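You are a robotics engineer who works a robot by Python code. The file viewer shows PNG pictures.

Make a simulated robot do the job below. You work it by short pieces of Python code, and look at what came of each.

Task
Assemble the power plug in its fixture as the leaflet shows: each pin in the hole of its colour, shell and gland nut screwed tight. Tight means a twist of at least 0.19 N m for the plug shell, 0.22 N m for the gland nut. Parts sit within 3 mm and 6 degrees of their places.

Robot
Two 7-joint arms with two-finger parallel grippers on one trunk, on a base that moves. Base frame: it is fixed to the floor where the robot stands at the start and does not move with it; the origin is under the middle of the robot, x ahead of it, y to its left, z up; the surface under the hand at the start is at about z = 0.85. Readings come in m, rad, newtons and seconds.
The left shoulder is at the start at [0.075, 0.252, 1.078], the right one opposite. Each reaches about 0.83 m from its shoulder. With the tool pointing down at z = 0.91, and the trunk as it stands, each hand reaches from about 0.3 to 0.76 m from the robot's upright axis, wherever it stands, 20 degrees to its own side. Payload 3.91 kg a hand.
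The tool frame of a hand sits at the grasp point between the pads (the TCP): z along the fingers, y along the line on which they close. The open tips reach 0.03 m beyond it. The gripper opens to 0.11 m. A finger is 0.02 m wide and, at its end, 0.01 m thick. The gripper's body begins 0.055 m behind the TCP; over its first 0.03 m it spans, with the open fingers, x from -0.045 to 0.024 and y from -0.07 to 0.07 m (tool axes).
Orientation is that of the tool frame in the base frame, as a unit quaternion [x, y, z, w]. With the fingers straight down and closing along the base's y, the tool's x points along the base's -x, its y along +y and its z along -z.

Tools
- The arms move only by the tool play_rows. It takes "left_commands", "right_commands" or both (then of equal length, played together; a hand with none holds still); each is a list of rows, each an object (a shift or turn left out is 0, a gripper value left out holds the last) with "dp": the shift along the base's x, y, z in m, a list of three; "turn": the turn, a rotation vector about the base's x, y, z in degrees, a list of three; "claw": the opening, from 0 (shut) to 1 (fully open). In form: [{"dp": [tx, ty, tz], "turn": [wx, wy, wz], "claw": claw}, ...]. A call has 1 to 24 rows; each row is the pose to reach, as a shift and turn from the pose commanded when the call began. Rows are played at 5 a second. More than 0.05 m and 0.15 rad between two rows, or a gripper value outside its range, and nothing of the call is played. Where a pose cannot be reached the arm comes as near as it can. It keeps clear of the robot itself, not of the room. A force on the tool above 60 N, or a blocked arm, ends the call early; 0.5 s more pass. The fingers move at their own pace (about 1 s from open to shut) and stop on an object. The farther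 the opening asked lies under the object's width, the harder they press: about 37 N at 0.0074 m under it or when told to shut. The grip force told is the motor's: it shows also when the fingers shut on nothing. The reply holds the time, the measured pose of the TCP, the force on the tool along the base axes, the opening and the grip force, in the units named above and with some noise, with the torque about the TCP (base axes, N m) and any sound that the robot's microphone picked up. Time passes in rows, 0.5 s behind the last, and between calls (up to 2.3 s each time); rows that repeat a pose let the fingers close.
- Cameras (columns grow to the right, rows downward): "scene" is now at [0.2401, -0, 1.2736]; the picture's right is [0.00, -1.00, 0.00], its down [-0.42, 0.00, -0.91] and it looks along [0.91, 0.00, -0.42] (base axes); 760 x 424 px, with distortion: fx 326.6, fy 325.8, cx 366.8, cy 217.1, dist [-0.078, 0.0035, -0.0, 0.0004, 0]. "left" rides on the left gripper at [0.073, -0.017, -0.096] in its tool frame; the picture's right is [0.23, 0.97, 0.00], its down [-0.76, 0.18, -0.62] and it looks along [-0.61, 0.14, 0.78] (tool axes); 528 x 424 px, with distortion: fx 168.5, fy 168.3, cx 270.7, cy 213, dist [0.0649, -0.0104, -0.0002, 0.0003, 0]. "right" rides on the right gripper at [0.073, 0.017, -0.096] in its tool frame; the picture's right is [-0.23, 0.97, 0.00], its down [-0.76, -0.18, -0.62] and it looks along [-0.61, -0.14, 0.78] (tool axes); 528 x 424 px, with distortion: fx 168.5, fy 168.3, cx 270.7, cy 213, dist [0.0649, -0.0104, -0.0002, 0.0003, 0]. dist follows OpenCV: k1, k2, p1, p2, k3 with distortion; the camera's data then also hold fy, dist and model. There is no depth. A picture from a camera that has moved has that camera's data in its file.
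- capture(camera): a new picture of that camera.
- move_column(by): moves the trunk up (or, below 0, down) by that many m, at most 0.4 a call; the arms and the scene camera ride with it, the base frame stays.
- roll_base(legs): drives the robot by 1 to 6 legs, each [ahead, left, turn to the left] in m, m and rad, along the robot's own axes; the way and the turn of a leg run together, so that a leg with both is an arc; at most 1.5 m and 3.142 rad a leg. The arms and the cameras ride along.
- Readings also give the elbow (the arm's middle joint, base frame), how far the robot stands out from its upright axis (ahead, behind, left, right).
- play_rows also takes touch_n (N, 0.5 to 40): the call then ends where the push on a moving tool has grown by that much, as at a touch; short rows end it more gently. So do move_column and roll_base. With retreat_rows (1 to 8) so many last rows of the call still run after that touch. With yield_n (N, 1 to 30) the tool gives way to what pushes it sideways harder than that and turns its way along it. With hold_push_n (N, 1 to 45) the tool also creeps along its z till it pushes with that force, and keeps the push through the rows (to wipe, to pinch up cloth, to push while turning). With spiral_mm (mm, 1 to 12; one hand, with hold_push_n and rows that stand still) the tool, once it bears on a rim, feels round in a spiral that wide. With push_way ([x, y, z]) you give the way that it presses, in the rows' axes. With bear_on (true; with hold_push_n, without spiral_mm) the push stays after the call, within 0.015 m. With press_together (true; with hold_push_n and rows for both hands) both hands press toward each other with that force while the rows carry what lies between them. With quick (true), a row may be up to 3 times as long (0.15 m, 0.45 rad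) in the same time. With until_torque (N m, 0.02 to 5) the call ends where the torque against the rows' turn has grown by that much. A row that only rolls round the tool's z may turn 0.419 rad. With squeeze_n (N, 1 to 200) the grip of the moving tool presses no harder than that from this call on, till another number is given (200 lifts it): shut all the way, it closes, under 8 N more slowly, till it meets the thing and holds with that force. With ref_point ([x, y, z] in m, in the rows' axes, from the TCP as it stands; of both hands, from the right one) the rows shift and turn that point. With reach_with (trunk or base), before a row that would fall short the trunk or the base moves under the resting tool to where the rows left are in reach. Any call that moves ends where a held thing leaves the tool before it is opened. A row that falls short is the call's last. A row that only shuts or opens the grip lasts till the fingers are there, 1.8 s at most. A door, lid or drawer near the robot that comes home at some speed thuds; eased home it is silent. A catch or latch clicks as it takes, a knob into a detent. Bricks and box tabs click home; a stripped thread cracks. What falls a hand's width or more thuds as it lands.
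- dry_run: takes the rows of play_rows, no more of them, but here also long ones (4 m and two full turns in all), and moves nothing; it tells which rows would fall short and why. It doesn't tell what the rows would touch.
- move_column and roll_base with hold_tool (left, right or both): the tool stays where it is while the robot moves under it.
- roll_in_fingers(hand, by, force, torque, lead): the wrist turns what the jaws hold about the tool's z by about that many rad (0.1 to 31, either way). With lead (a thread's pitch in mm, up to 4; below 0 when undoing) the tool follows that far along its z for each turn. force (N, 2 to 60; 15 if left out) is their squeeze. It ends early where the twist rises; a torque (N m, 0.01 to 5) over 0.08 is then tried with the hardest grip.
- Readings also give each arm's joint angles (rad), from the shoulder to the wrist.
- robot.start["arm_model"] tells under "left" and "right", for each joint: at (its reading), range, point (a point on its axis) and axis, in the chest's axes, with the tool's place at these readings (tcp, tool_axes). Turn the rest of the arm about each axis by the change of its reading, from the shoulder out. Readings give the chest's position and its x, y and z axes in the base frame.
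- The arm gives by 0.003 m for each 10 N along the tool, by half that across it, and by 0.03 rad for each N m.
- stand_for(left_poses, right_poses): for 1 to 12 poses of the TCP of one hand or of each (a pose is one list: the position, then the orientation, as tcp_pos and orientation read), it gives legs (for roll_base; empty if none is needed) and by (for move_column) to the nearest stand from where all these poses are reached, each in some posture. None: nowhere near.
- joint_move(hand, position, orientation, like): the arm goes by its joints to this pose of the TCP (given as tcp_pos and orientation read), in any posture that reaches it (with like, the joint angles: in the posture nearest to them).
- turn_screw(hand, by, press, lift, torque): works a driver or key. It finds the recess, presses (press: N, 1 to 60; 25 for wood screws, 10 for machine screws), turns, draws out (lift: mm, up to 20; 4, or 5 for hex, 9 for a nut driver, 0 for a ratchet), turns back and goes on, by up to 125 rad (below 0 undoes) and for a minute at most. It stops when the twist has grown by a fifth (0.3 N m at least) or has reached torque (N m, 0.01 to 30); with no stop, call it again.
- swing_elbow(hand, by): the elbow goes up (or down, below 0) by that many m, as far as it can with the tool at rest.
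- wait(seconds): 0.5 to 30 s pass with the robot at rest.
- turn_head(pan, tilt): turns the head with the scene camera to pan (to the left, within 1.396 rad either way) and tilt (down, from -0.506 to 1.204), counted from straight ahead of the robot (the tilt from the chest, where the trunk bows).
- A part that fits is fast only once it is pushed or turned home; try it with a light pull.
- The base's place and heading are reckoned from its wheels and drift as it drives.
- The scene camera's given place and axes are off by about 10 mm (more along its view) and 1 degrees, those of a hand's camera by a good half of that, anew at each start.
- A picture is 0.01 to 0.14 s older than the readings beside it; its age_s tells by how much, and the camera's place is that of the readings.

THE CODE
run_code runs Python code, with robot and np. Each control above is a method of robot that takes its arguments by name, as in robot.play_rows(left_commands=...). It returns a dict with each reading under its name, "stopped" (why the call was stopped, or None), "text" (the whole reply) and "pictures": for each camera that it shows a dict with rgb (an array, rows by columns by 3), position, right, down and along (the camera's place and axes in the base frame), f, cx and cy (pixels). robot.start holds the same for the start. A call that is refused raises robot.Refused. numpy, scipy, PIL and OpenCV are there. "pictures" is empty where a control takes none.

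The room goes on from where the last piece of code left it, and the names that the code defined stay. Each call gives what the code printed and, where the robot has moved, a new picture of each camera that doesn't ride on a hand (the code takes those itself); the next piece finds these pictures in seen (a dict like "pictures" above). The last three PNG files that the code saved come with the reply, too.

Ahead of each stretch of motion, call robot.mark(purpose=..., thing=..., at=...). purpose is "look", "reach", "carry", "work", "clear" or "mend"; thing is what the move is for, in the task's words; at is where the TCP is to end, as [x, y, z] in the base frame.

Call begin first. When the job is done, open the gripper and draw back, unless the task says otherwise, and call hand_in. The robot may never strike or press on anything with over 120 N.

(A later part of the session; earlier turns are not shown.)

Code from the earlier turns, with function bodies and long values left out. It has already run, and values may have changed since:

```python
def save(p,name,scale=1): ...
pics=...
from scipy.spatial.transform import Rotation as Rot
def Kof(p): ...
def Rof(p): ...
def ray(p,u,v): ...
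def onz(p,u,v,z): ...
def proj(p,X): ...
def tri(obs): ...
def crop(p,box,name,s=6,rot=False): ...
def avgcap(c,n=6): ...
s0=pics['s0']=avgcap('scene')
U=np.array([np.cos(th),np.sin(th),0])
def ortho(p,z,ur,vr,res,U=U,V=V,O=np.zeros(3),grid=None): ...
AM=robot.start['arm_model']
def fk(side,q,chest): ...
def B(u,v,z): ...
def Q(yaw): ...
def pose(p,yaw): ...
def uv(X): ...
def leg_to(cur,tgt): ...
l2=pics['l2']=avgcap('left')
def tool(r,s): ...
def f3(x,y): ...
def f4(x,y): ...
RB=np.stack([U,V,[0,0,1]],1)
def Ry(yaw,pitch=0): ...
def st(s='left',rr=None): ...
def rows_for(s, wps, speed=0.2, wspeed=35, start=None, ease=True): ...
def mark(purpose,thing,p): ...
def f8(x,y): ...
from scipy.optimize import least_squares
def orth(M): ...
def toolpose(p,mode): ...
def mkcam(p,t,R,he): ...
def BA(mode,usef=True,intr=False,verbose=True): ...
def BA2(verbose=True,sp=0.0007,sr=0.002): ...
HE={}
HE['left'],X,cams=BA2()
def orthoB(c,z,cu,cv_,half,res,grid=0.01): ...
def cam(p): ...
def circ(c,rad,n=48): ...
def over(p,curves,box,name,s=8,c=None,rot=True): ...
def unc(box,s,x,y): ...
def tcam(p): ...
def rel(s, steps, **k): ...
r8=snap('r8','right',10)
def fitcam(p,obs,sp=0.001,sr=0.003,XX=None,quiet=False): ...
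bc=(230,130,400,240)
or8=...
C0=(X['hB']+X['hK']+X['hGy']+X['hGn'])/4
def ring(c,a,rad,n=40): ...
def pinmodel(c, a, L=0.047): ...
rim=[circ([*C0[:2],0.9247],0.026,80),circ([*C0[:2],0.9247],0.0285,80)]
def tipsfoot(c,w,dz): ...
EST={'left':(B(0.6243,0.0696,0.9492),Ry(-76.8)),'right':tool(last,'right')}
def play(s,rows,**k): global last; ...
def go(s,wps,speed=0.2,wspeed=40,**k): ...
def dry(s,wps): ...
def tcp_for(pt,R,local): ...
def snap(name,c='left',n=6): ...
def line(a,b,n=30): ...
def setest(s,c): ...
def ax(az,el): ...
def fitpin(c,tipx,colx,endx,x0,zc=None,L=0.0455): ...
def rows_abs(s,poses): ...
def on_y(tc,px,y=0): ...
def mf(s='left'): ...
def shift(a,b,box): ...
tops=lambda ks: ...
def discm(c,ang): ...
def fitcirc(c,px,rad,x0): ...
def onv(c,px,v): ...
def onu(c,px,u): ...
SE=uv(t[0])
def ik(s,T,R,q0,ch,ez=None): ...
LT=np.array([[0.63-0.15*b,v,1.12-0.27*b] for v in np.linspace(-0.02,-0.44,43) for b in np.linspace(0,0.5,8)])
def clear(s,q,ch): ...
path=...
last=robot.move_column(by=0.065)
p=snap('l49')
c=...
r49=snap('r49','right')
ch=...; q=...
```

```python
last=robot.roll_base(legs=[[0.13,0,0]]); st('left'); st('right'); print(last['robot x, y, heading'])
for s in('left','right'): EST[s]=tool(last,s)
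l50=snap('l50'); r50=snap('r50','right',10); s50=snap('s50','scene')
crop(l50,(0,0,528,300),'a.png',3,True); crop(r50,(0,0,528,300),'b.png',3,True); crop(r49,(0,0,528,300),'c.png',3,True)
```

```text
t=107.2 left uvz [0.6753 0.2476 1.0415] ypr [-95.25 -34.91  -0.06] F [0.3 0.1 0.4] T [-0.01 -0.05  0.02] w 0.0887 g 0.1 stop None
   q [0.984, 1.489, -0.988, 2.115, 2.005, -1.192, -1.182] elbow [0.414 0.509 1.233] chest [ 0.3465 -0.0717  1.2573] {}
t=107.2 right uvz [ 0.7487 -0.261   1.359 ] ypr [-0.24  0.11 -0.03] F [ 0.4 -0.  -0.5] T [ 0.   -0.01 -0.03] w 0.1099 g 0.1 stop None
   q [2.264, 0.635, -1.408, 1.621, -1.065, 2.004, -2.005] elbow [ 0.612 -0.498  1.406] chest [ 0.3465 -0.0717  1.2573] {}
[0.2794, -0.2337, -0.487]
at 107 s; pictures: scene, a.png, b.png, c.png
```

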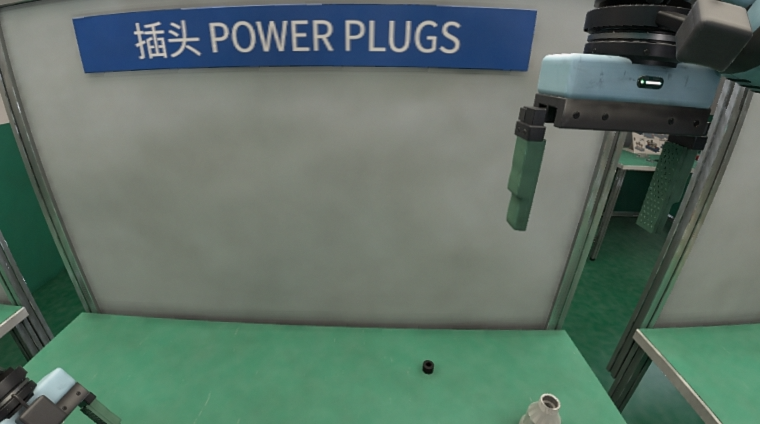

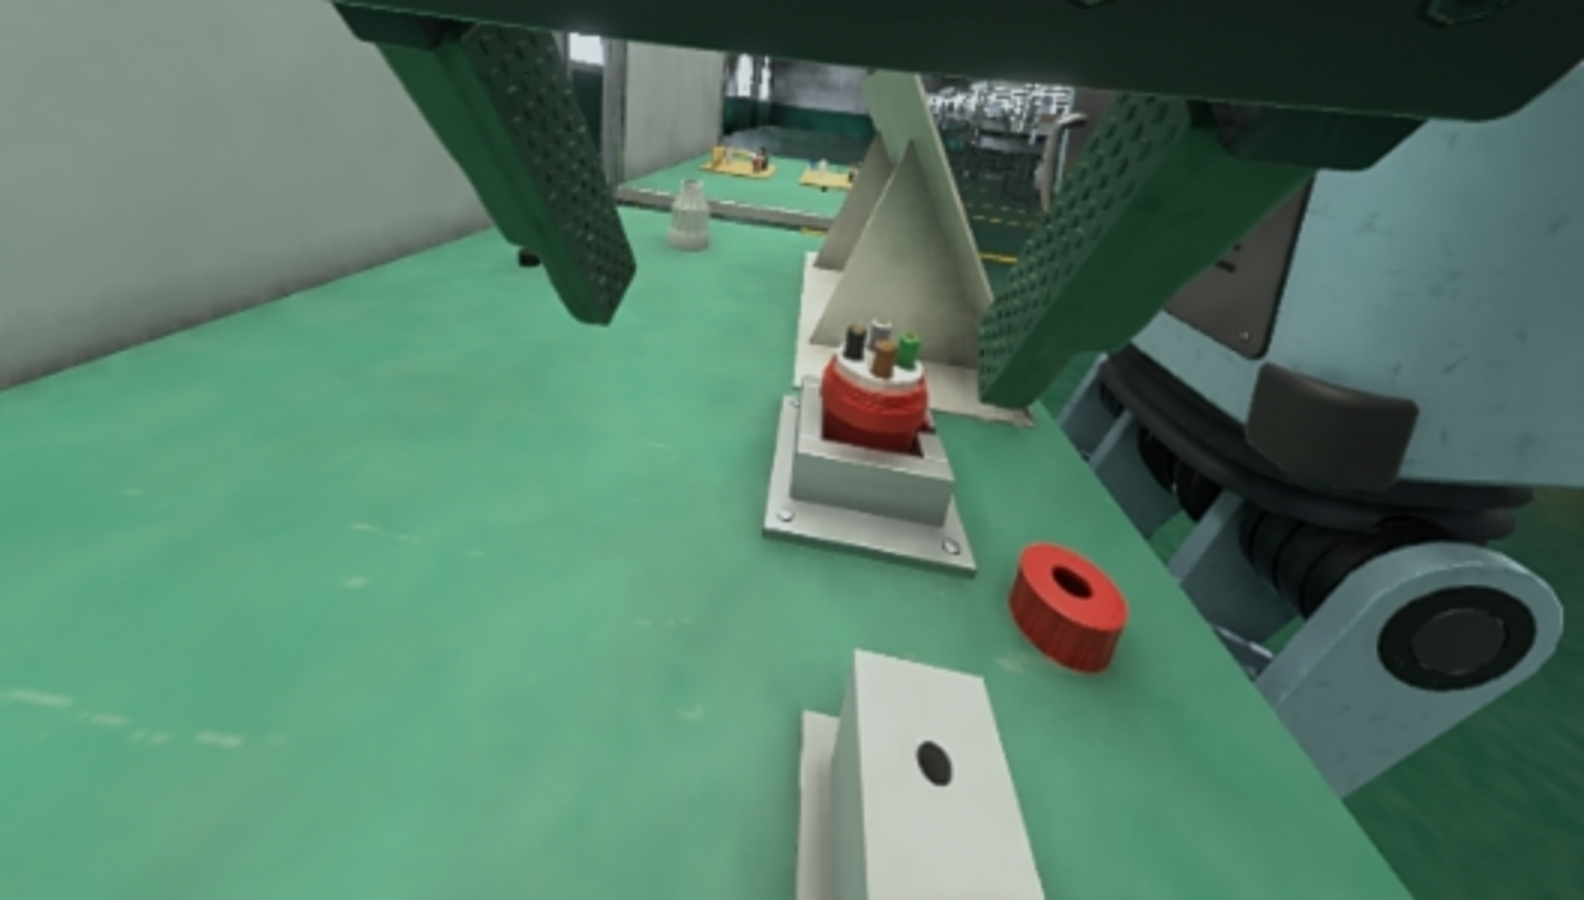

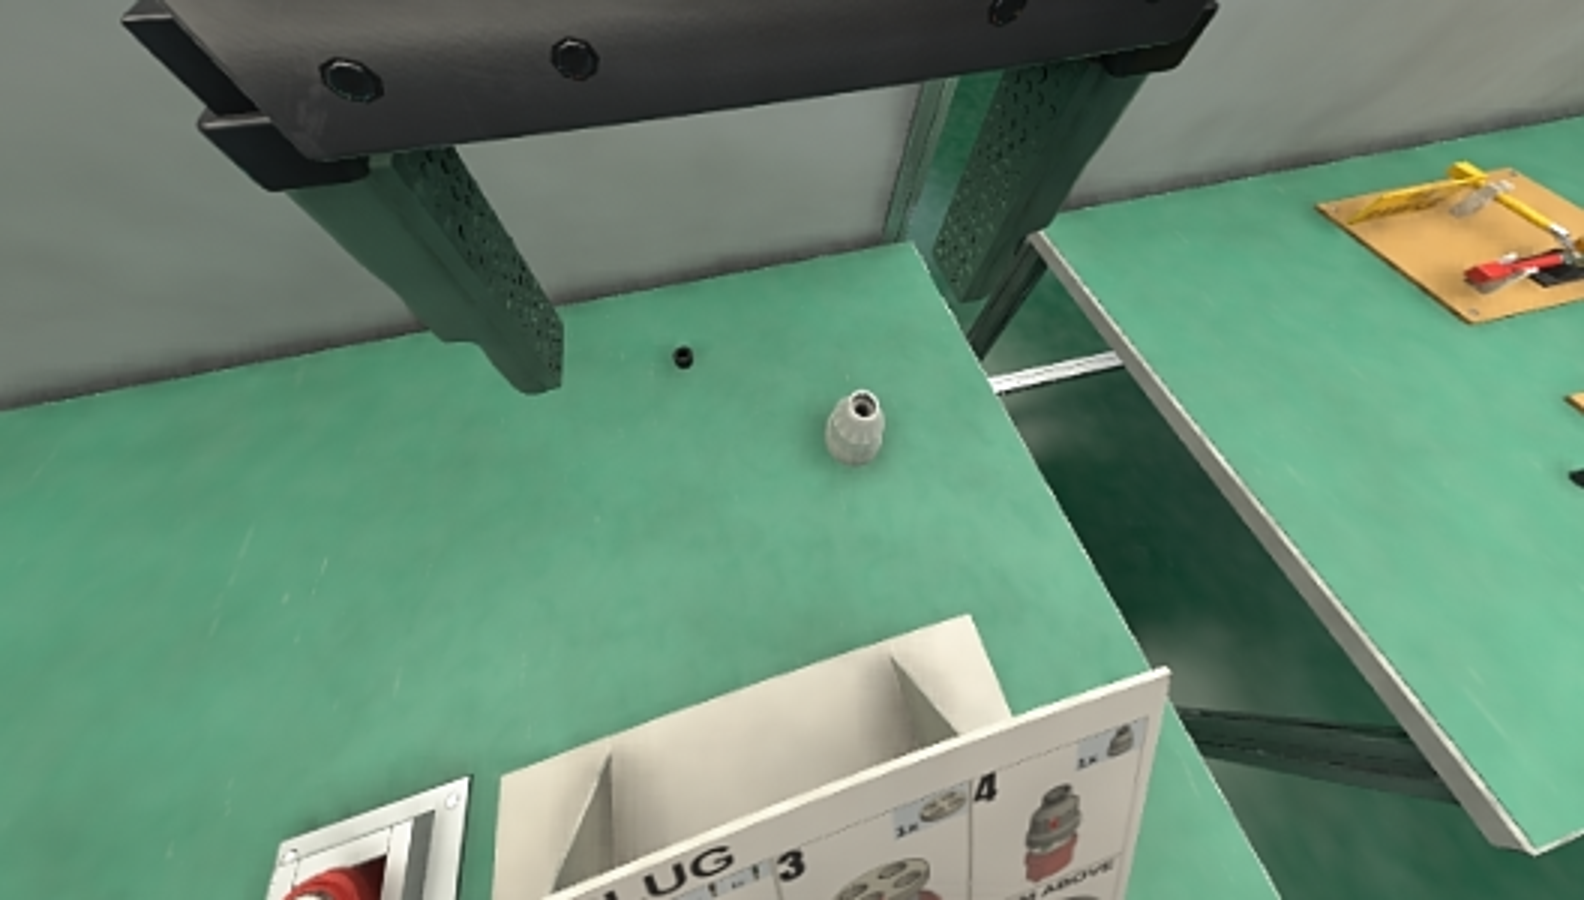

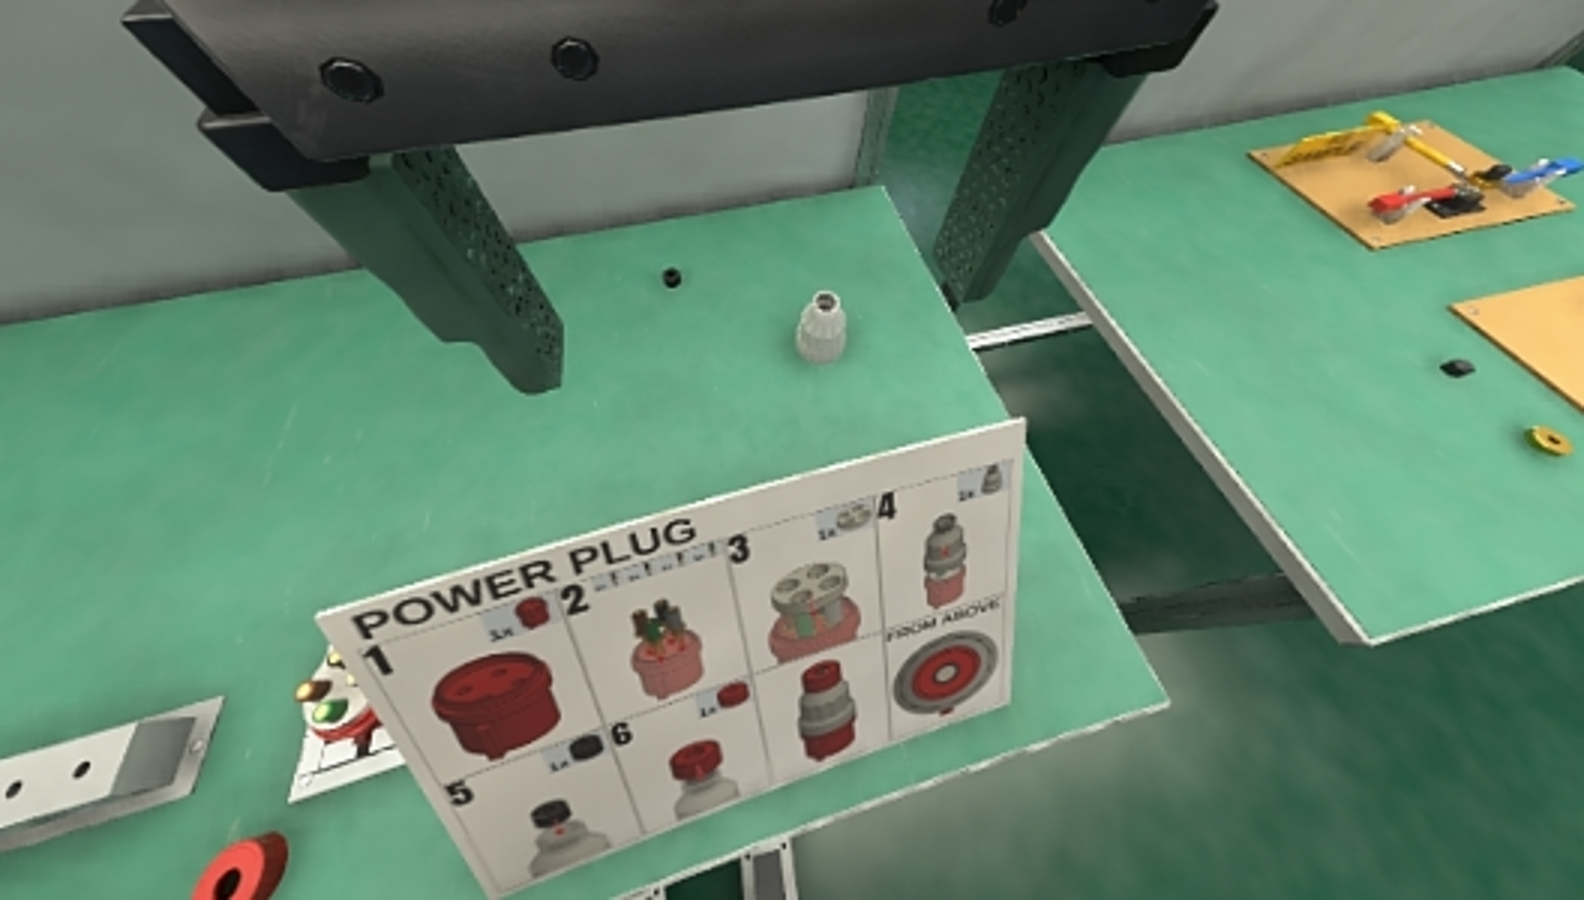

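```python
c50=fitcam(l50,{k:f3(*v) for k,v in dict(sBL=(785,514),sFL=(951,546),fBL=(764,530),fFL=(975,570),tBR=(855,649),tFR=(983,678),rH=(934,763),rBR=(804,711),nut=(1071,581)).items()},0.005,0.005)
ch=(np.array(last['chest position']),last['chest axes']); q=np.array(last['right_joint angles'])
Th=(0.845,-0.378,1.07); qh,e=ik('right',Th,Ry(0),q,ch,1.36); print(qh,e,clear('right',qh,ch)); q=qh
for T,R in [((0.852,-0.384,0.915),Ry(0)),((0.76,-0.15,1.10),Ry(0)),((0.68,0.04,1.08),Ry(0)),((0.62,0.067,0.98),Ry(0)),((0.8,-0.08,1.1),Ry(0,10))]+[(tcp_for((0.996,-0.204,0.86),Ry(10,a),(0,0,0.028)),Ry(10,a)) for a in(20,)]:
    q,e=ik('right',T,R,q,ch); print(np.round(T,3),q.round(2),round(e,1),clear('right',q,ch))
```

```text
fit d [-0.      0.0019 -0.0004 -0.0028 -0.0058 -0.0001] res px [-0.4 -0.4  0.1 -0.1  0.7  0.7 -0.1  0.3  0.1 -0.4  0.4  0.1 -0.4  0.1 -0.2  0.  -0.1 -0.4] true tcp [0.6753 0.2495 1.0411]
[ 2.2182  0.7613 -2.2942  1.6336 -1.2165  1.2075 -2.4675] 0.0018057149080714474 (array([0.233, 0.212]), array([ 0.6  , -0.538,  1.359]))
[ 0.852 -0.384  0.915] [ 1.9   0.68 -2.35  1.49 -1.33  0.93 -2.47] 0.0 (array([0.168, 0.133]), array([ 0.637, -0.517,  1.282]))
[ 0.76 -0.15  1.1 ] [ 2.28  0.34 -2.14  1.86 -1.12  1.12 -1.88] 0.0 (array([0.246, 0.214]), array([ 0.648, -0.411,  1.412]))
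[0.68 0.04 1.08] [ 2.23 -0.18 -2.    1.64 -1.03  1.08 -1.57] 0.0 (array([0.24 , 0.169]), array([ 0.653, -0.238,  1.402]))
[0.62  0.067 0.98 ] [ 2.12 -0.38 -2.12  1.67 -1.17  0.88 -1.34] 0.0 (array([0.217, 0.093]), array([ 0.648, -0.177,  1.357]))
[ 0.8  -0.08  1.1 ] [ 2.3   0.1  -2.17  1.69 -1.17  1.02 -1.8 ] 0.0 (array([0.249, 0.216]), array([ 0.655, -0.334,  1.422]))
[ 0.987 -0.206  0.886] [ 1.69  0.16 -2.3   0.94 -1.35  0.68 -2.49] 0.0 (array([0.111, 0.125]), array([ 0.697, -0.354,  1.225]))
at 107 s; pictures: none, as the robot has not moved
```

```python
Th=(0.848,-0.381,1.02); qh,e=ik('right',Th,Ry(0),qh,ch); print(qh,clear('right',qh,ch))
mark('reach','plug shell',(0.852,-0.384,0.915))
last=robot.joint_move(hand='right',position=[float(x) for x in B(*Th)],orientation=[float(x) for x in Rot.from_matrix(Ry(0)).as_quat()],like=[float(x) for x in qh]); st('right')
EST['right']=(B(*Th),Ry(0))
p=snap('r51','right',10); crop(p,(0,0,528,300),'a.png',3,True)
```

```text
[ 2.123   0.7458 -2.3187  1.6084 -1.2632  1.1141 -2.4646] (array([0.215, 0.184]), array([ 0.612, -0.534,  1.337]))
t=109.5 right uvz [ 0.8487 -0.3805  1.0187] ypr [-0.24  0.03  0.11] F [ 0.1 -0.3 -0.4] T [ 0.04 -0.03 -0.01] w 0.1099 g 0.1 stop None
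   q [2.079, 0.77, -2.257, 1.613, -1.304, 1.145, -2.449] elbow [ 0.613 -0.542  1.329] chest [ 0.3475 -0.0725  1.2578] {}
at 110 s; pictures: scene, a.png
```

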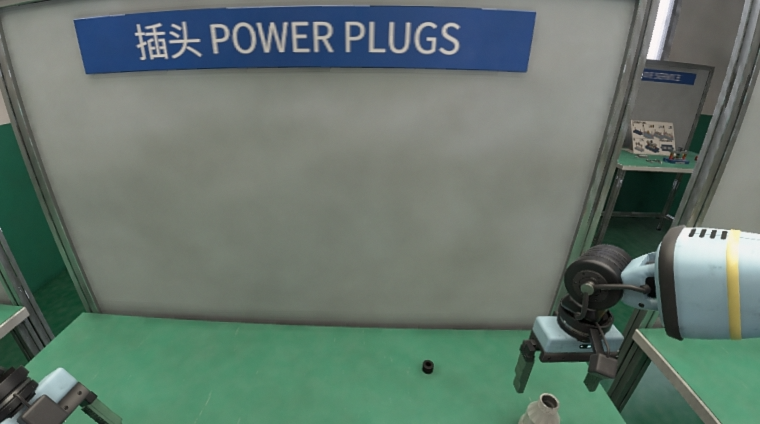

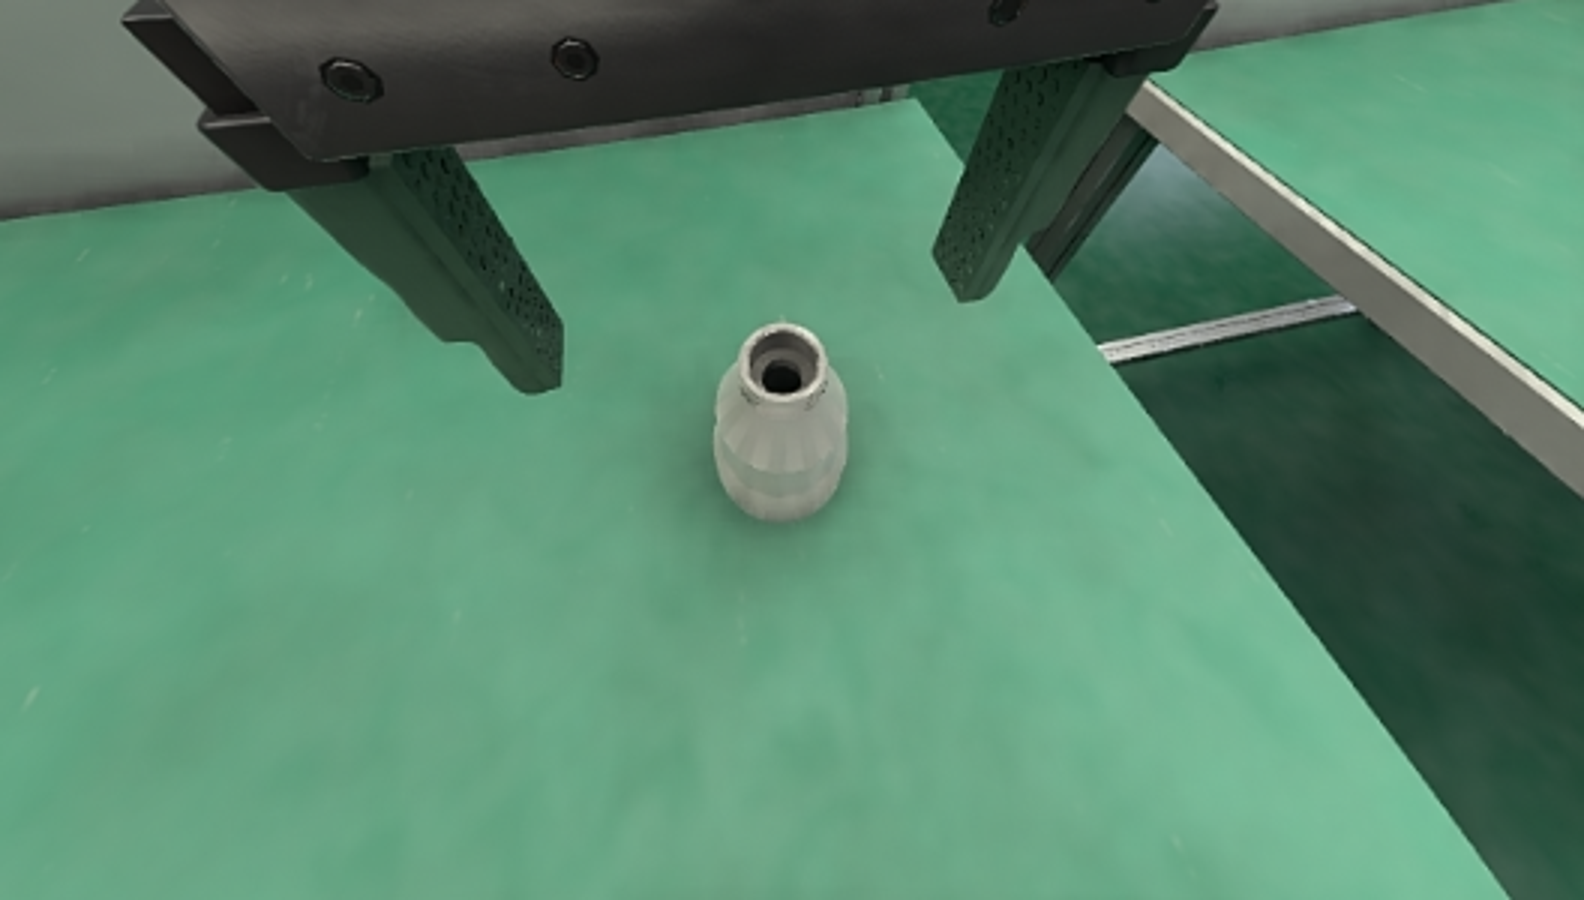

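```python
tl=tcam(l2); SL=[(68,608),(320,619),(750,653),(897,670)]; SR=[(280,611),(383,595),(673,560),(821,546)]
def on_x(tc,px,x):
    o,d=ray(tc,*px); return o+d*(x-o[0])/d[0]
for xs in(0.022,0.024,0.026): print(xs,[on_x(tl,(a/2-.25,b/2-.25),xs) for a,b in SL])
X['shT']=np.array([0.8528,-0.3836,0.9488]); X['seal']=SE
RO={'r8':dict(or8,shT=unc(bc,8,1194,241),seal=unc(bc,8,751,187),tc=f3(890,156),lTL=f3(216,597),lTR=f3(1069,376)),
'r49':{k:f3(*v) for k,v in dict(shT=(826,302),seal=(671,277),rH=(81,769),rHGy=(13,789),rS=(196,745),rBR=(224,696),rFR=(189,795),fFL=(288,803),nut=(228,884),tGn=(324,715),tB=(303,692),tc=(884,186),lTL=(317,614),lTR=(1025,418)).items()},
'r50':{k:f3(*v) for k,v in dict(shT=(863,404),seal=(683,357),fBL=(281,840),sBL=(290,857),tc=(911,241),lTR=(1168,668)).items()},
'r51':{k:f3(*v) for k,v in dict(shT=(783,362),tc=(914,96)).items()}}
RO['r8'].pop('disc'); RO['r8']['disc0']=or8['disc']; X['disc0']=np.array([0.8142,0.0338,0.8625])
FR=[(0.1099,1,1,(561,385)),(0.1099,1,-1,(562,323)),(0.1099,-1,1,(959,301)),(0.1099,-1,-1,(931,251))]
def BAR():
    free={'shT':(X['shT'],0.002),'seal':(X['seal'],0.002),'tc':(np.array([1.13,-0.57,0.8515]),np.array([.05,.05,.001])),'lTL':(np.array([0.629,-0.021,1.115]),0.02),'lTR':(np.array([0.633,-0.434,1.12]),0.02)}
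    fn=list(free); nv=len(RO)
    def res(x,info=False):
        he=x[:6]; xs=x[6]; D=x[7:7+6*nv].reshape(-1,6); XX=dict(X); dx=x[7+6*nv:].reshape(-1,3); e=[]; cs={}
        for k,d in zip(fn,dx): XX[k]=free[k][0]+d
        for (n,o),d in zip(RO.items(),D):
            t,R=tool(pics[n]['r'],'right'); c=mkcam(pics[n],t+RB@d[:3],Rot.from_rotvec(RB@d[3:]).as_matrix()@R,he); cs[n]=c
            e.append((proj(c,[RB@XX[k] for k in o])-list(o.values())).ravel()/0.35)
        c=mkcam(r8,np.zeros(3),np.eye(3),he)
        ef=(proj(c,[[sx*0.0092,sy*(w/2+0.0008),0.03] for w,sy,sx,_ in FR])-[f3(*f[3]) for f in FR]).ravel()/0.4
        es=(proj(c,[on_x(tl,(a/2-.25,b/2-.25),0.024+xs) for a,b in SL])-[(a/2-.25,b/2-.25) for a,b in SR]).ravel()/1.0
        if info: return e,ef,es,D,XX,cs
        return np.concatenate(e+[ef,es,[xs/0.002],(D/([0.0015]*3+[0.003]*3)).ravel()]+[d/free[k][1] for k,d in zip(fn,dx)])
    s=least_squares(res,np.zeros(7+6*nv+3*len(fn)),x_scale='jac'); e,ef,es,D,XX,cs=res(s.x,True)
    print('he',s.x[:7],[round(np.sqrt(np.mean(a**2))*.35,2) for a in e],(ef*.4).round(1),es.round(1)); print(D); print({k:XX[k] for k in fn})
    return s.x[:6],XX,cs
HE['right'],XR,csR=BAR()
prof=[(0,0.032),(0.021,0.032),(0.058,0.028),(0.097,0.016),(0.097,0.0125)]
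def shellm(c): return [circ([c[0],c[1],c[2]+z],r_,50) for z,r_ in prof]
print(onz(tcam(p),*f3(783,362),1.02-0.9488))
bs=(230,115,305,200); S0=uv(onz(cam(p),*f3(783,362),0.9488)); print(S0); over(p,shellm(S0-[0,0,0.097]),bs,'a.png',12)
```

```text
0.022 [array([ 0.022 , -0.0467, -0.0634]), array([ 0.022 , -0.0256, -0.0634]), array([ 0.022 ,  0.0264, -0.0632]), array([ 0.022 ,  0.0481, -0.0632])]
0.024 [array([ 0.024 , -0.0451, -0.0641]), array([ 0.024 , -0.0249, -0.0641]), array([ 0.024 ,  0.0246, -0.064 ]), array([ 0.024 ,  0.0453, -0.064 ])]
0.026 [array([ 0.026 , -0.0435, -0.0649]), array([ 0.026 , -0.0243, -0.0649]), array([ 0.026 ,  0.0229, -0.0648]), array([ 0.026 ,  0.0426, -0.0647])]
he [ 0.0043 -0.0005  0.0029 -0.0015 -0.0028  0.0033 -0.0002] [np.float64(0.3), np.float64(0.41), np.float64(0.35), np.float64(0.27)] [ 0.1  0.3 -0.2 -0.3  0.2  0.2 -0.1 -0.6] [-0.4  0.6  0.2  0.8 -0.6 -0.2  0.4 -0.6]
[[ 0.0025  0.001  -0.0002  0.0043 -0.004   0.0022]
 [ 0.0012  0.0007 -0.0007 -0.0035  0.0022  0.0001]
 [-0.0003  0.0003  0.0004 -0.0003 -0.0004  0.0018]
 [ 0.0011  0.0016  0.0002  0.      0.0012 -0.0041]]
{'shT': array([ 0.8527, -0.3865,  0.949 ]), 'seal': array([ 0.9963, -0.2066,  0.8658]), 'tc': array([ 1.1221, -0.5781,  0.8516]), 'lTL': array([ 0.6279, -0.0204,  1.1144]), 'lTR': array([ 0.6316, -0.4383,  1.1174])}
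[-0.0036 -0.0073  0.0712]
[ 0.8516 -0.3883  0.9488]
at 110 s; pictures: a.png
```

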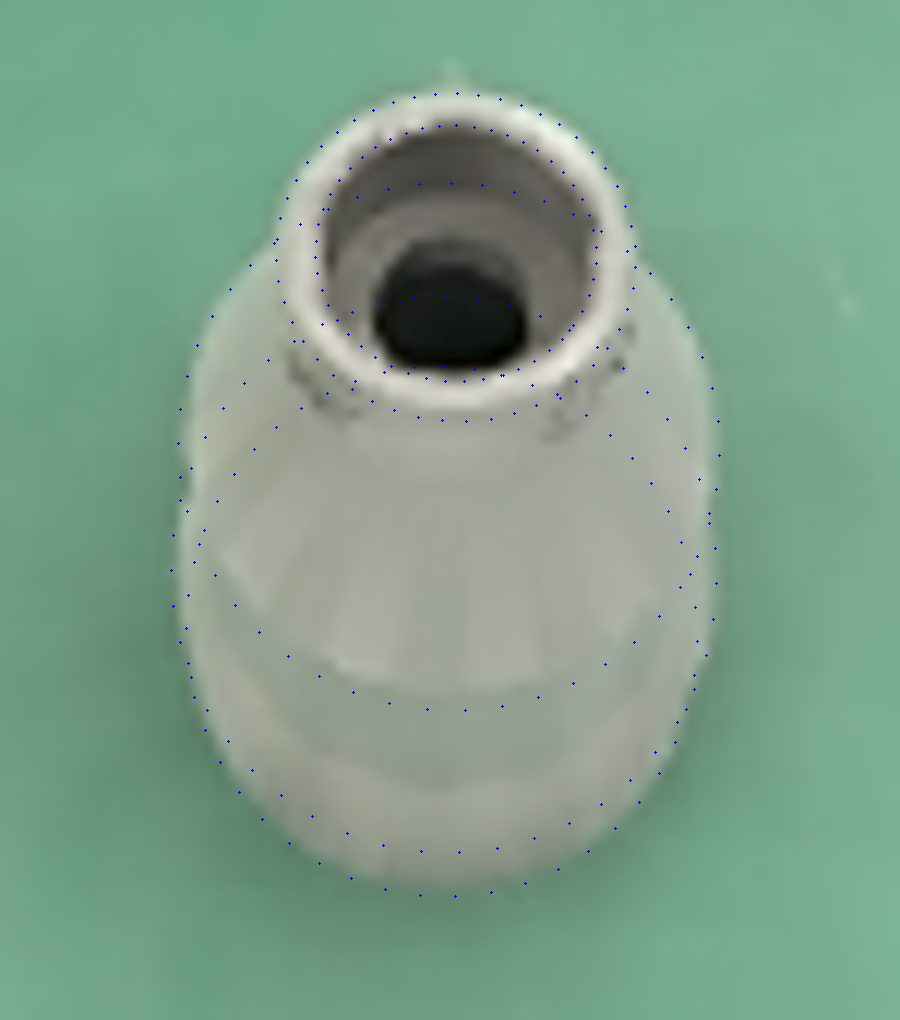

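```python
go('right',[((0.852,-0.3883,0.975),Ry(0),0.85),((0.852,-0.3883,0.9115),Ry(0),0.66)],speed=0.1)
p=snap('r52','right',10); bs=(195,125,335,300); over(p,shellm([0.852,-0.3883,0.8518]),bs,'a.png',7)
```

```text
t=111.2 right uvz [ 0.8517 -0.3882  0.9122] ypr [-0.13  0.14  0.08] F [ 0.  -0.2 -0.4] T [-0.   -0.01  0.02] w 0.0726 g 0.0 stop None
   q [1.775, 0.763, -2.133, 1.491, -1.477, 1.054, -2.452] elbow [ 0.627 -0.535  1.251] chest [ 0.3492 -0.0725  1.2573] {"right joints allow a turn about the tool's z of": [5.411, -0.524]}
   est [ 0.852  -0.3883  0.9115] [0. 0. 0.]
at 111 s; pictures: scene, a.png
```

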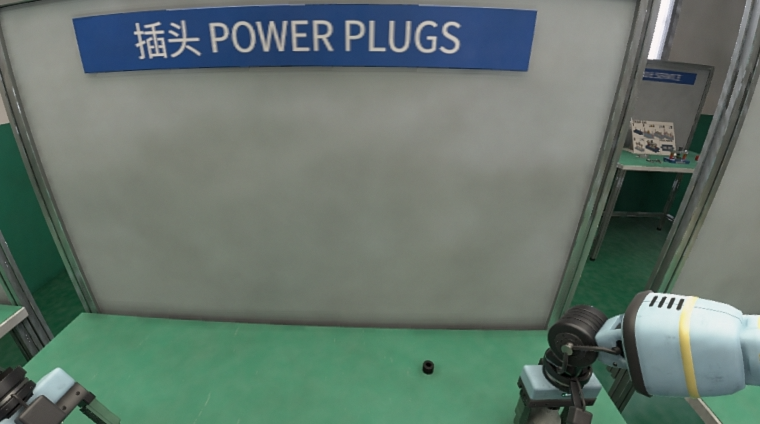

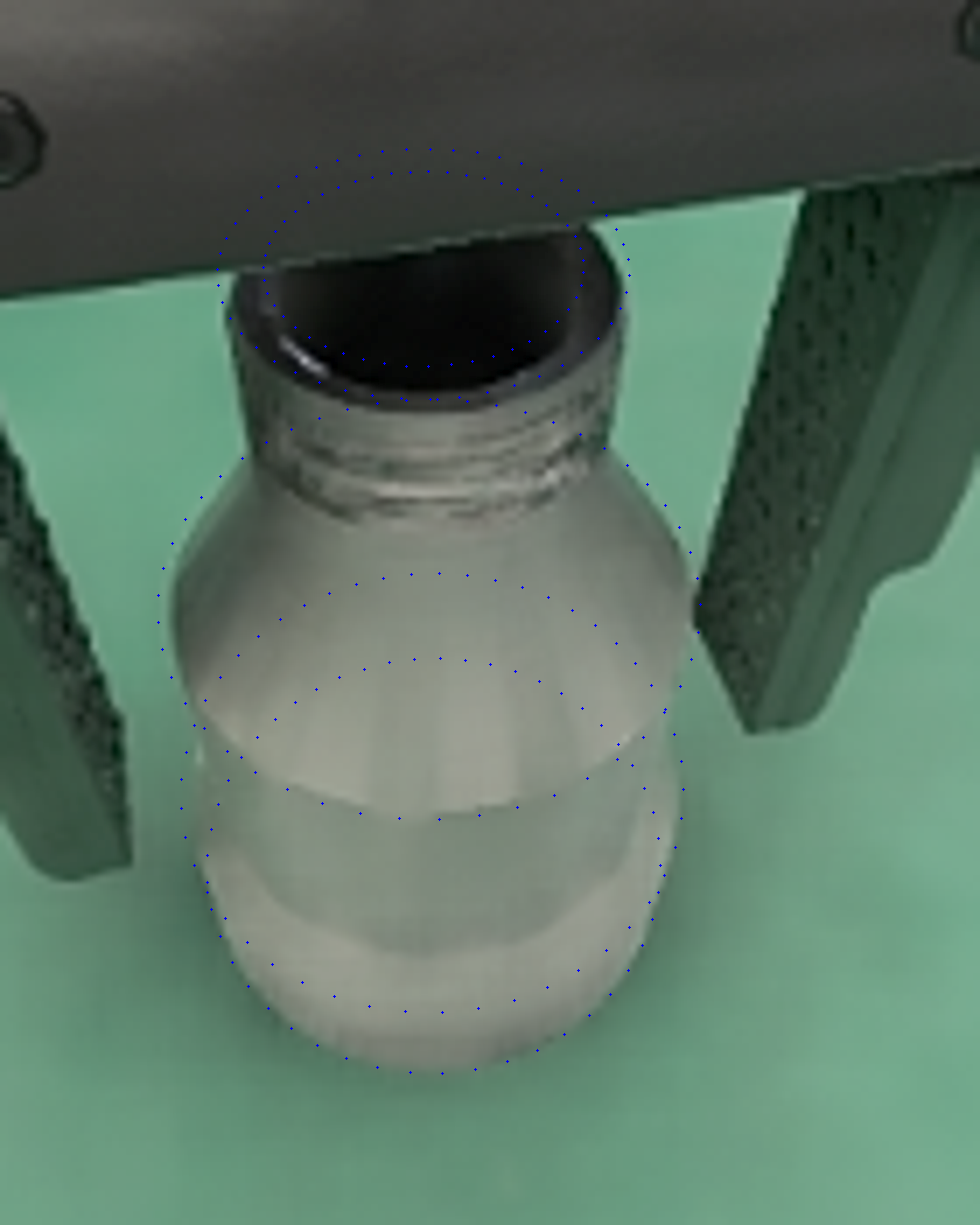

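```python
rel('right',[(0,-0.0002,0,0,0)],squeeze_n=22)
p=snap('r53','right'); over(p,shellm([0.852,-0.3883,0.8518]),bs,'b.png',5)
assert 0.05<last['right_gripper_width']<0.06
mark('carry','plug shell',(0.6201,0.0674,0.984))
go('right',[((0.85,-0.386,0.945),None,None),((0.81,-0.28,1.05),None,None),((0.72,-0.04,1.085),None,None),((0.635,0.058,1.07),None,None),((0.620,0.066,1.04),None,None)],speed=0.17)
p=snap('r54','right',10); over(p,shellm([0.620,0.066,1.04-0.0597])+[[RB@X[k] for k in('sFL','sFR','sBL','w1','w2','w3','w4','fFL','fFR','fBL','nut')]],(180,60,340,300),'a.png',5)
ch=(np.array(last['chest position']),last['chest axes']); print(clear('right',last['right_joint angles'],ch))
l54=snap('l54'); crop(l54,(140,90,340,300),'c.png',5,True)
```

```text
t=112.4 right uvz [ 0.8518 -0.3883  0.9122] ypr [-0.13  0.14  0.08] F [-0.3 -0.1  0.8] T [-0.   -0.01  0.02] w 0.0547 g 20.1 stop None
   q [1.777, 0.763, -2.135, 1.491, -1.477, 1.052, -2.452] elbow [ 0.627 -0.537  1.254] chest [ 0.3494 -0.0727  1.2573] {"right joints allow a turn about the tool's z of": [5.411, -0.524]}
   est [ 0.852  -0.3885  0.9115] [0. 0. 0.]
t=116.5 right uvz [0.6199 0.068  1.0381] ypr [-0.13  0.    0.  ] F [ 0.5 -0.9 -0.9] T [-0.05  0.01  0.02] w 0.0547 g 19.9 stop None
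   q [2.025, -0.248, -1.869, 1.707, -1.307, 1.173, -1.286] elbow [ 0.67  -0.217  1.34 ] chest [ 0.3493 -0.0726  1.2574] {"right joints allow a turn about the tool's z of": [0.524, -1.745]}
   est [0.62  0.066 1.04 ] [0. 0. 0.]
(array([0.2  , 0.133]), array([ 0.673, -0.216,  1.34 ]))
at 116 s; pictures: scene, b.png, a.png, c.png
```

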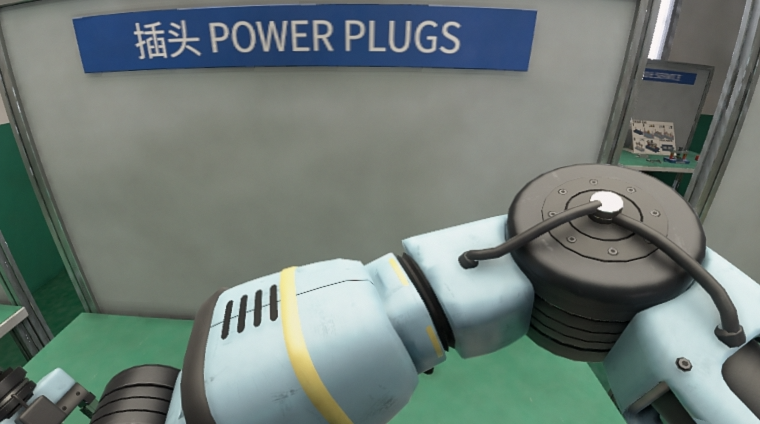

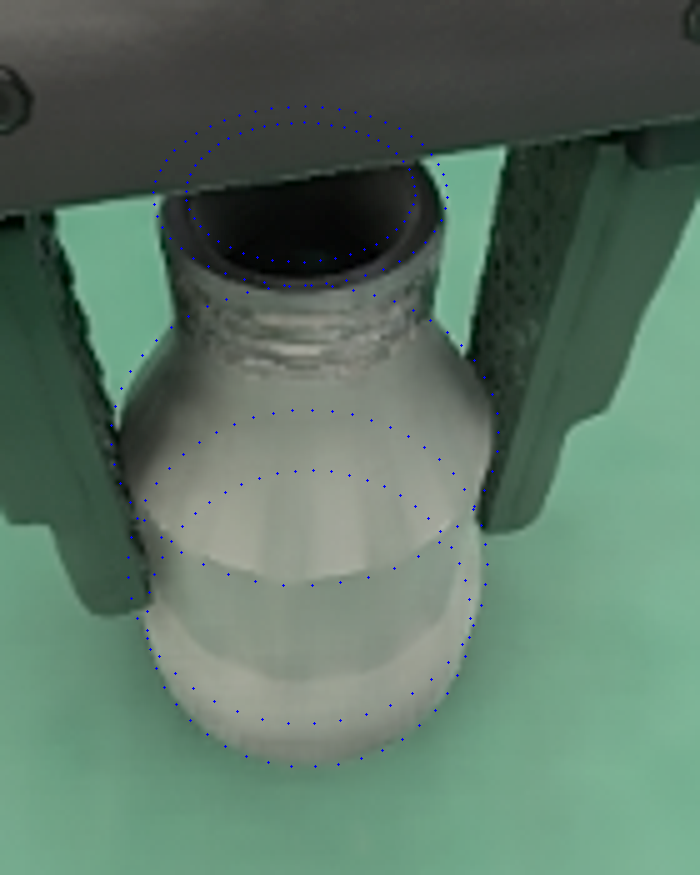

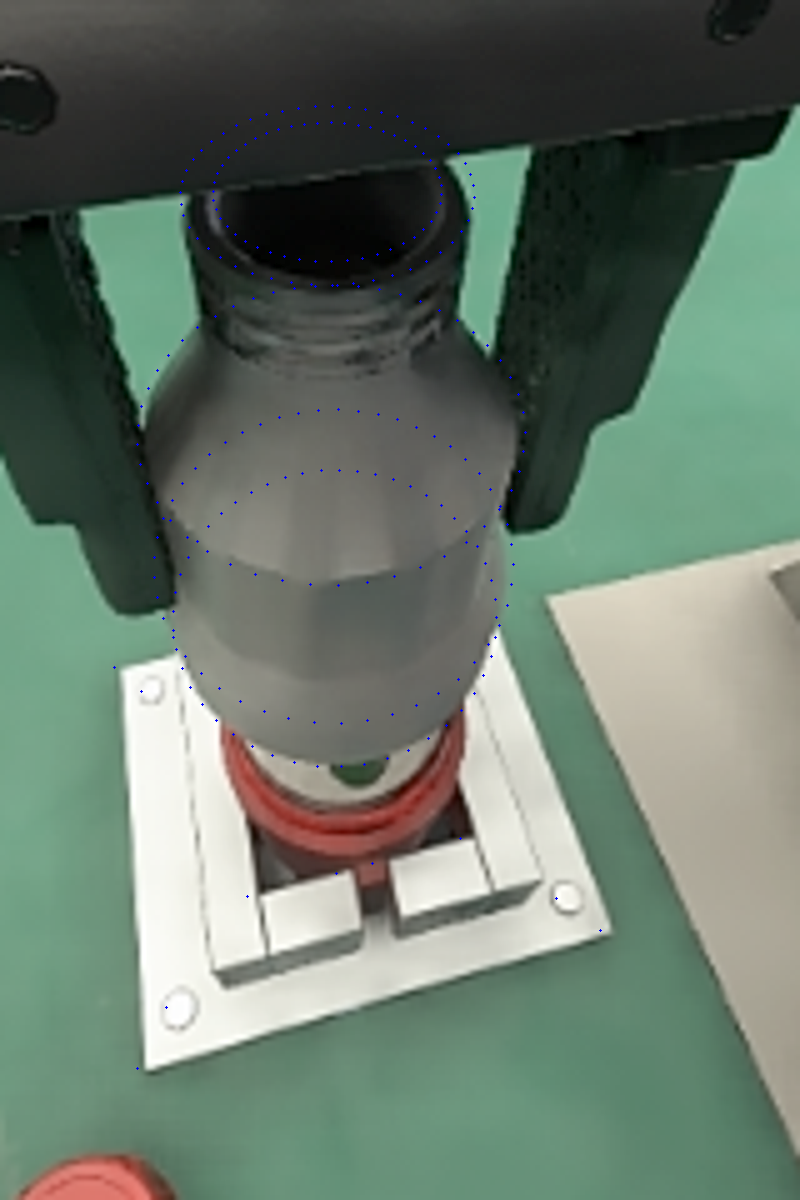

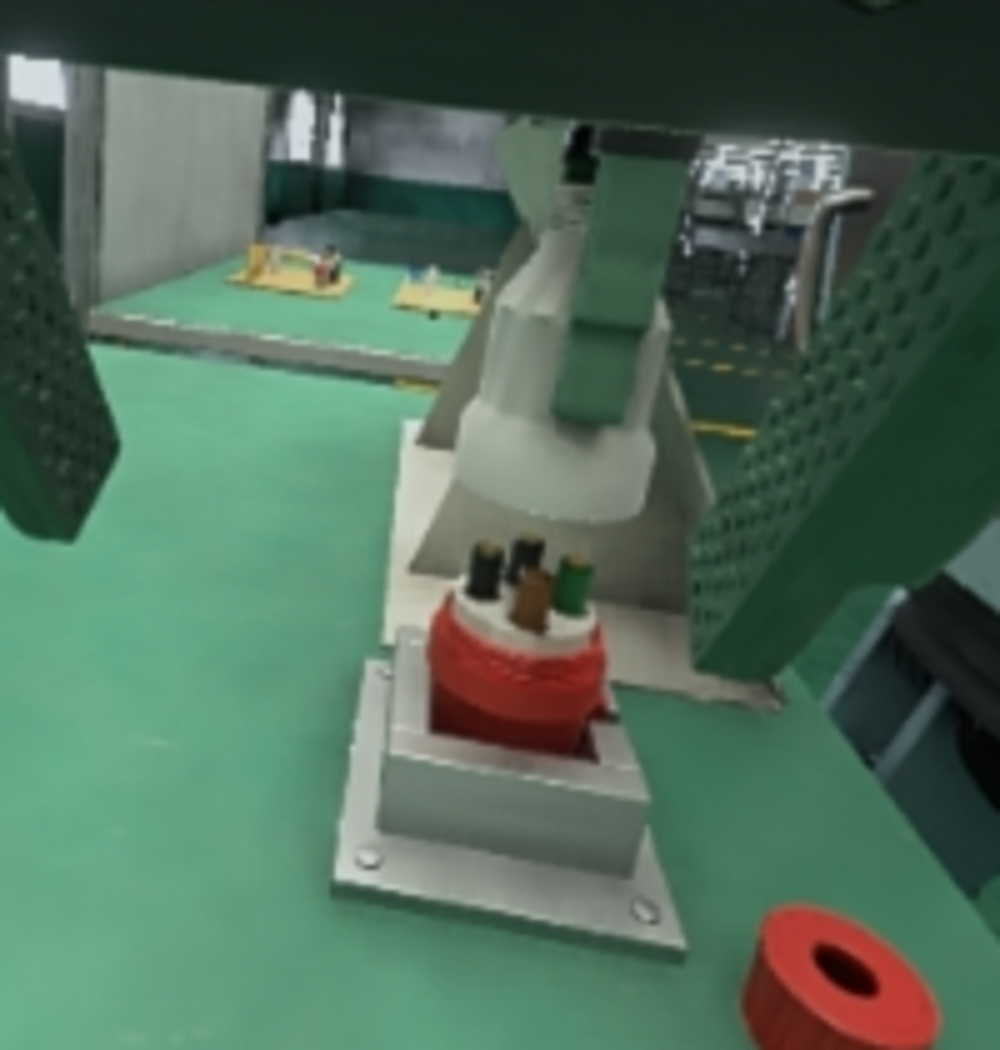

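```python
b54=(180,60,340,300)
c=fitcam(p,{k:unc(b54,5,*v) for k,v in dict(sFL=(179,1007),sFR=(566,896),sBL=(151,688),w1=(259,896),w2=(351,872),w3=(390,862),w4=(473,840),fFL=(146,1070),fFR=(612,932),fBL=(120,670)).items()},0.003,0.003)
c54=c
bl54=(140,90,340,300)
cl=fitcam(l54,{k:unc(bl54,5,*v) for k,v in dict(sBL=(369,857),sFL=(645,910),tK=(488,549),tGn=(577,563),tB=(538,574),tGy=(528,543)).items()},0.003,0.005); cl54=cl
over(l54,shellm(c['tcp']-[0,0,0.0597])+rim,(200,150,260,270),'a.png',9,cl)
for ya in(-60,-120,-170): dry('right',[((0.62,0.063,0.984),Ry(0)),((0.62,0.063,0.984),Ry(ya/2)),((0.62,0.063,0.984),Ry(ya))])
```

```text
fit d [ 0.0009  0.0038 -0.0013 -0.0045 -0.     -0.0015] res px [ 0.2 -0.2 -0.4 -0.4  0.2 -0.5 -0.2  0.1  0.4 -0.2  0.9 -0.3 -0.   0.4 -0.6  0.2 -0.2  0.3 -0.4  0.7] true tcp [0.6209 0.0698 1.0387]
fit d [ 0.0003  0.0034  0.0007 -0.0039 -0.0041  0.0001] res px [-0.2 -0.3  0.5 -0.1 -0.3 -0.1  0.1  0.  -0.  -0.2 -0.   0.8] true tcp [0.6756 0.251  1.0422]
every row is in reach
every row is in reach
every row is in reach
at 116 s; pictures: scene, a.png
```

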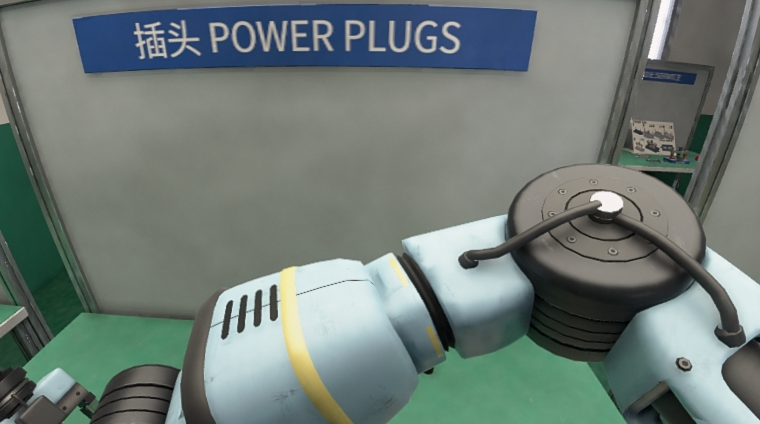

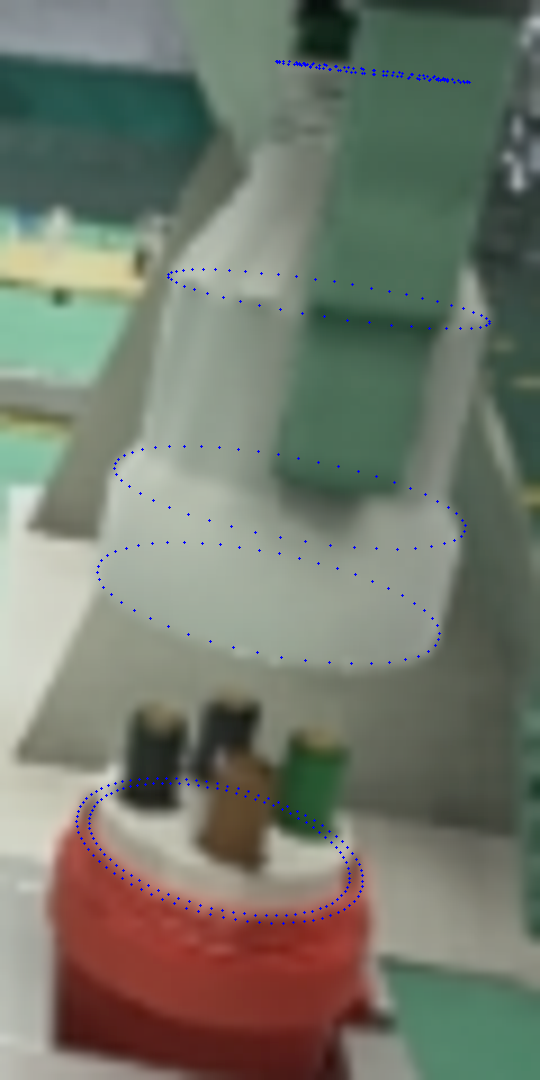

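```python
setest('right',c54); d=(C0-c54['tcp'])*0.75
rel('right',[(d[0],d[1],-z) for z in (0.006,0.016,0.027,0.036,0.043,0.047)])
p=snap('r55','right',10); LM=[[RB@X[k] for k in('sFL','sFR','sBL','w1','w2','w3','w4','fFL','fFR','fBL','nut')]]
b55=(190,70,340,200); over(p,shellm(uv(EST['right'][0])-[0,0,0.0597])+rim+LM,b55,'a.png',8)
ch=(np.array(last['chest position']),last['chest axes']); print(clear('right',last['right_joint angles'],ch))
l55=snap('l55'); over(l55,shellm([*C0[:2],uv(EST['right'][0])[2]-0.0597])+rim,(200,140,260,250),'c.png',9,cl54)
```

```text
t=118.1 right uvz [0.6188 0.0629 0.9928] ypr [-0.02  0.14  0.08] F [1.8 0.7 0.2] T [ 0.05 -0.01  0.01] w 0.0547 g 20.0 stop None
   q [1.951, -0.269, -1.955, 1.702, -1.386, 1.107, -1.26] elbow [ 0.676 -0.206  1.316] chest [ 0.3493 -0.0726  1.2574] {"right joints allow a turn about the tool's z of": [0.349, -1.745]}
   est [0.6203 0.068  0.9917] [0. 0. 0.]
(array([0.182, 0.093]), array([ 0.677, -0.21 ,  1.315]))
at 118 s; pictures: scene, a.png, c.png
```

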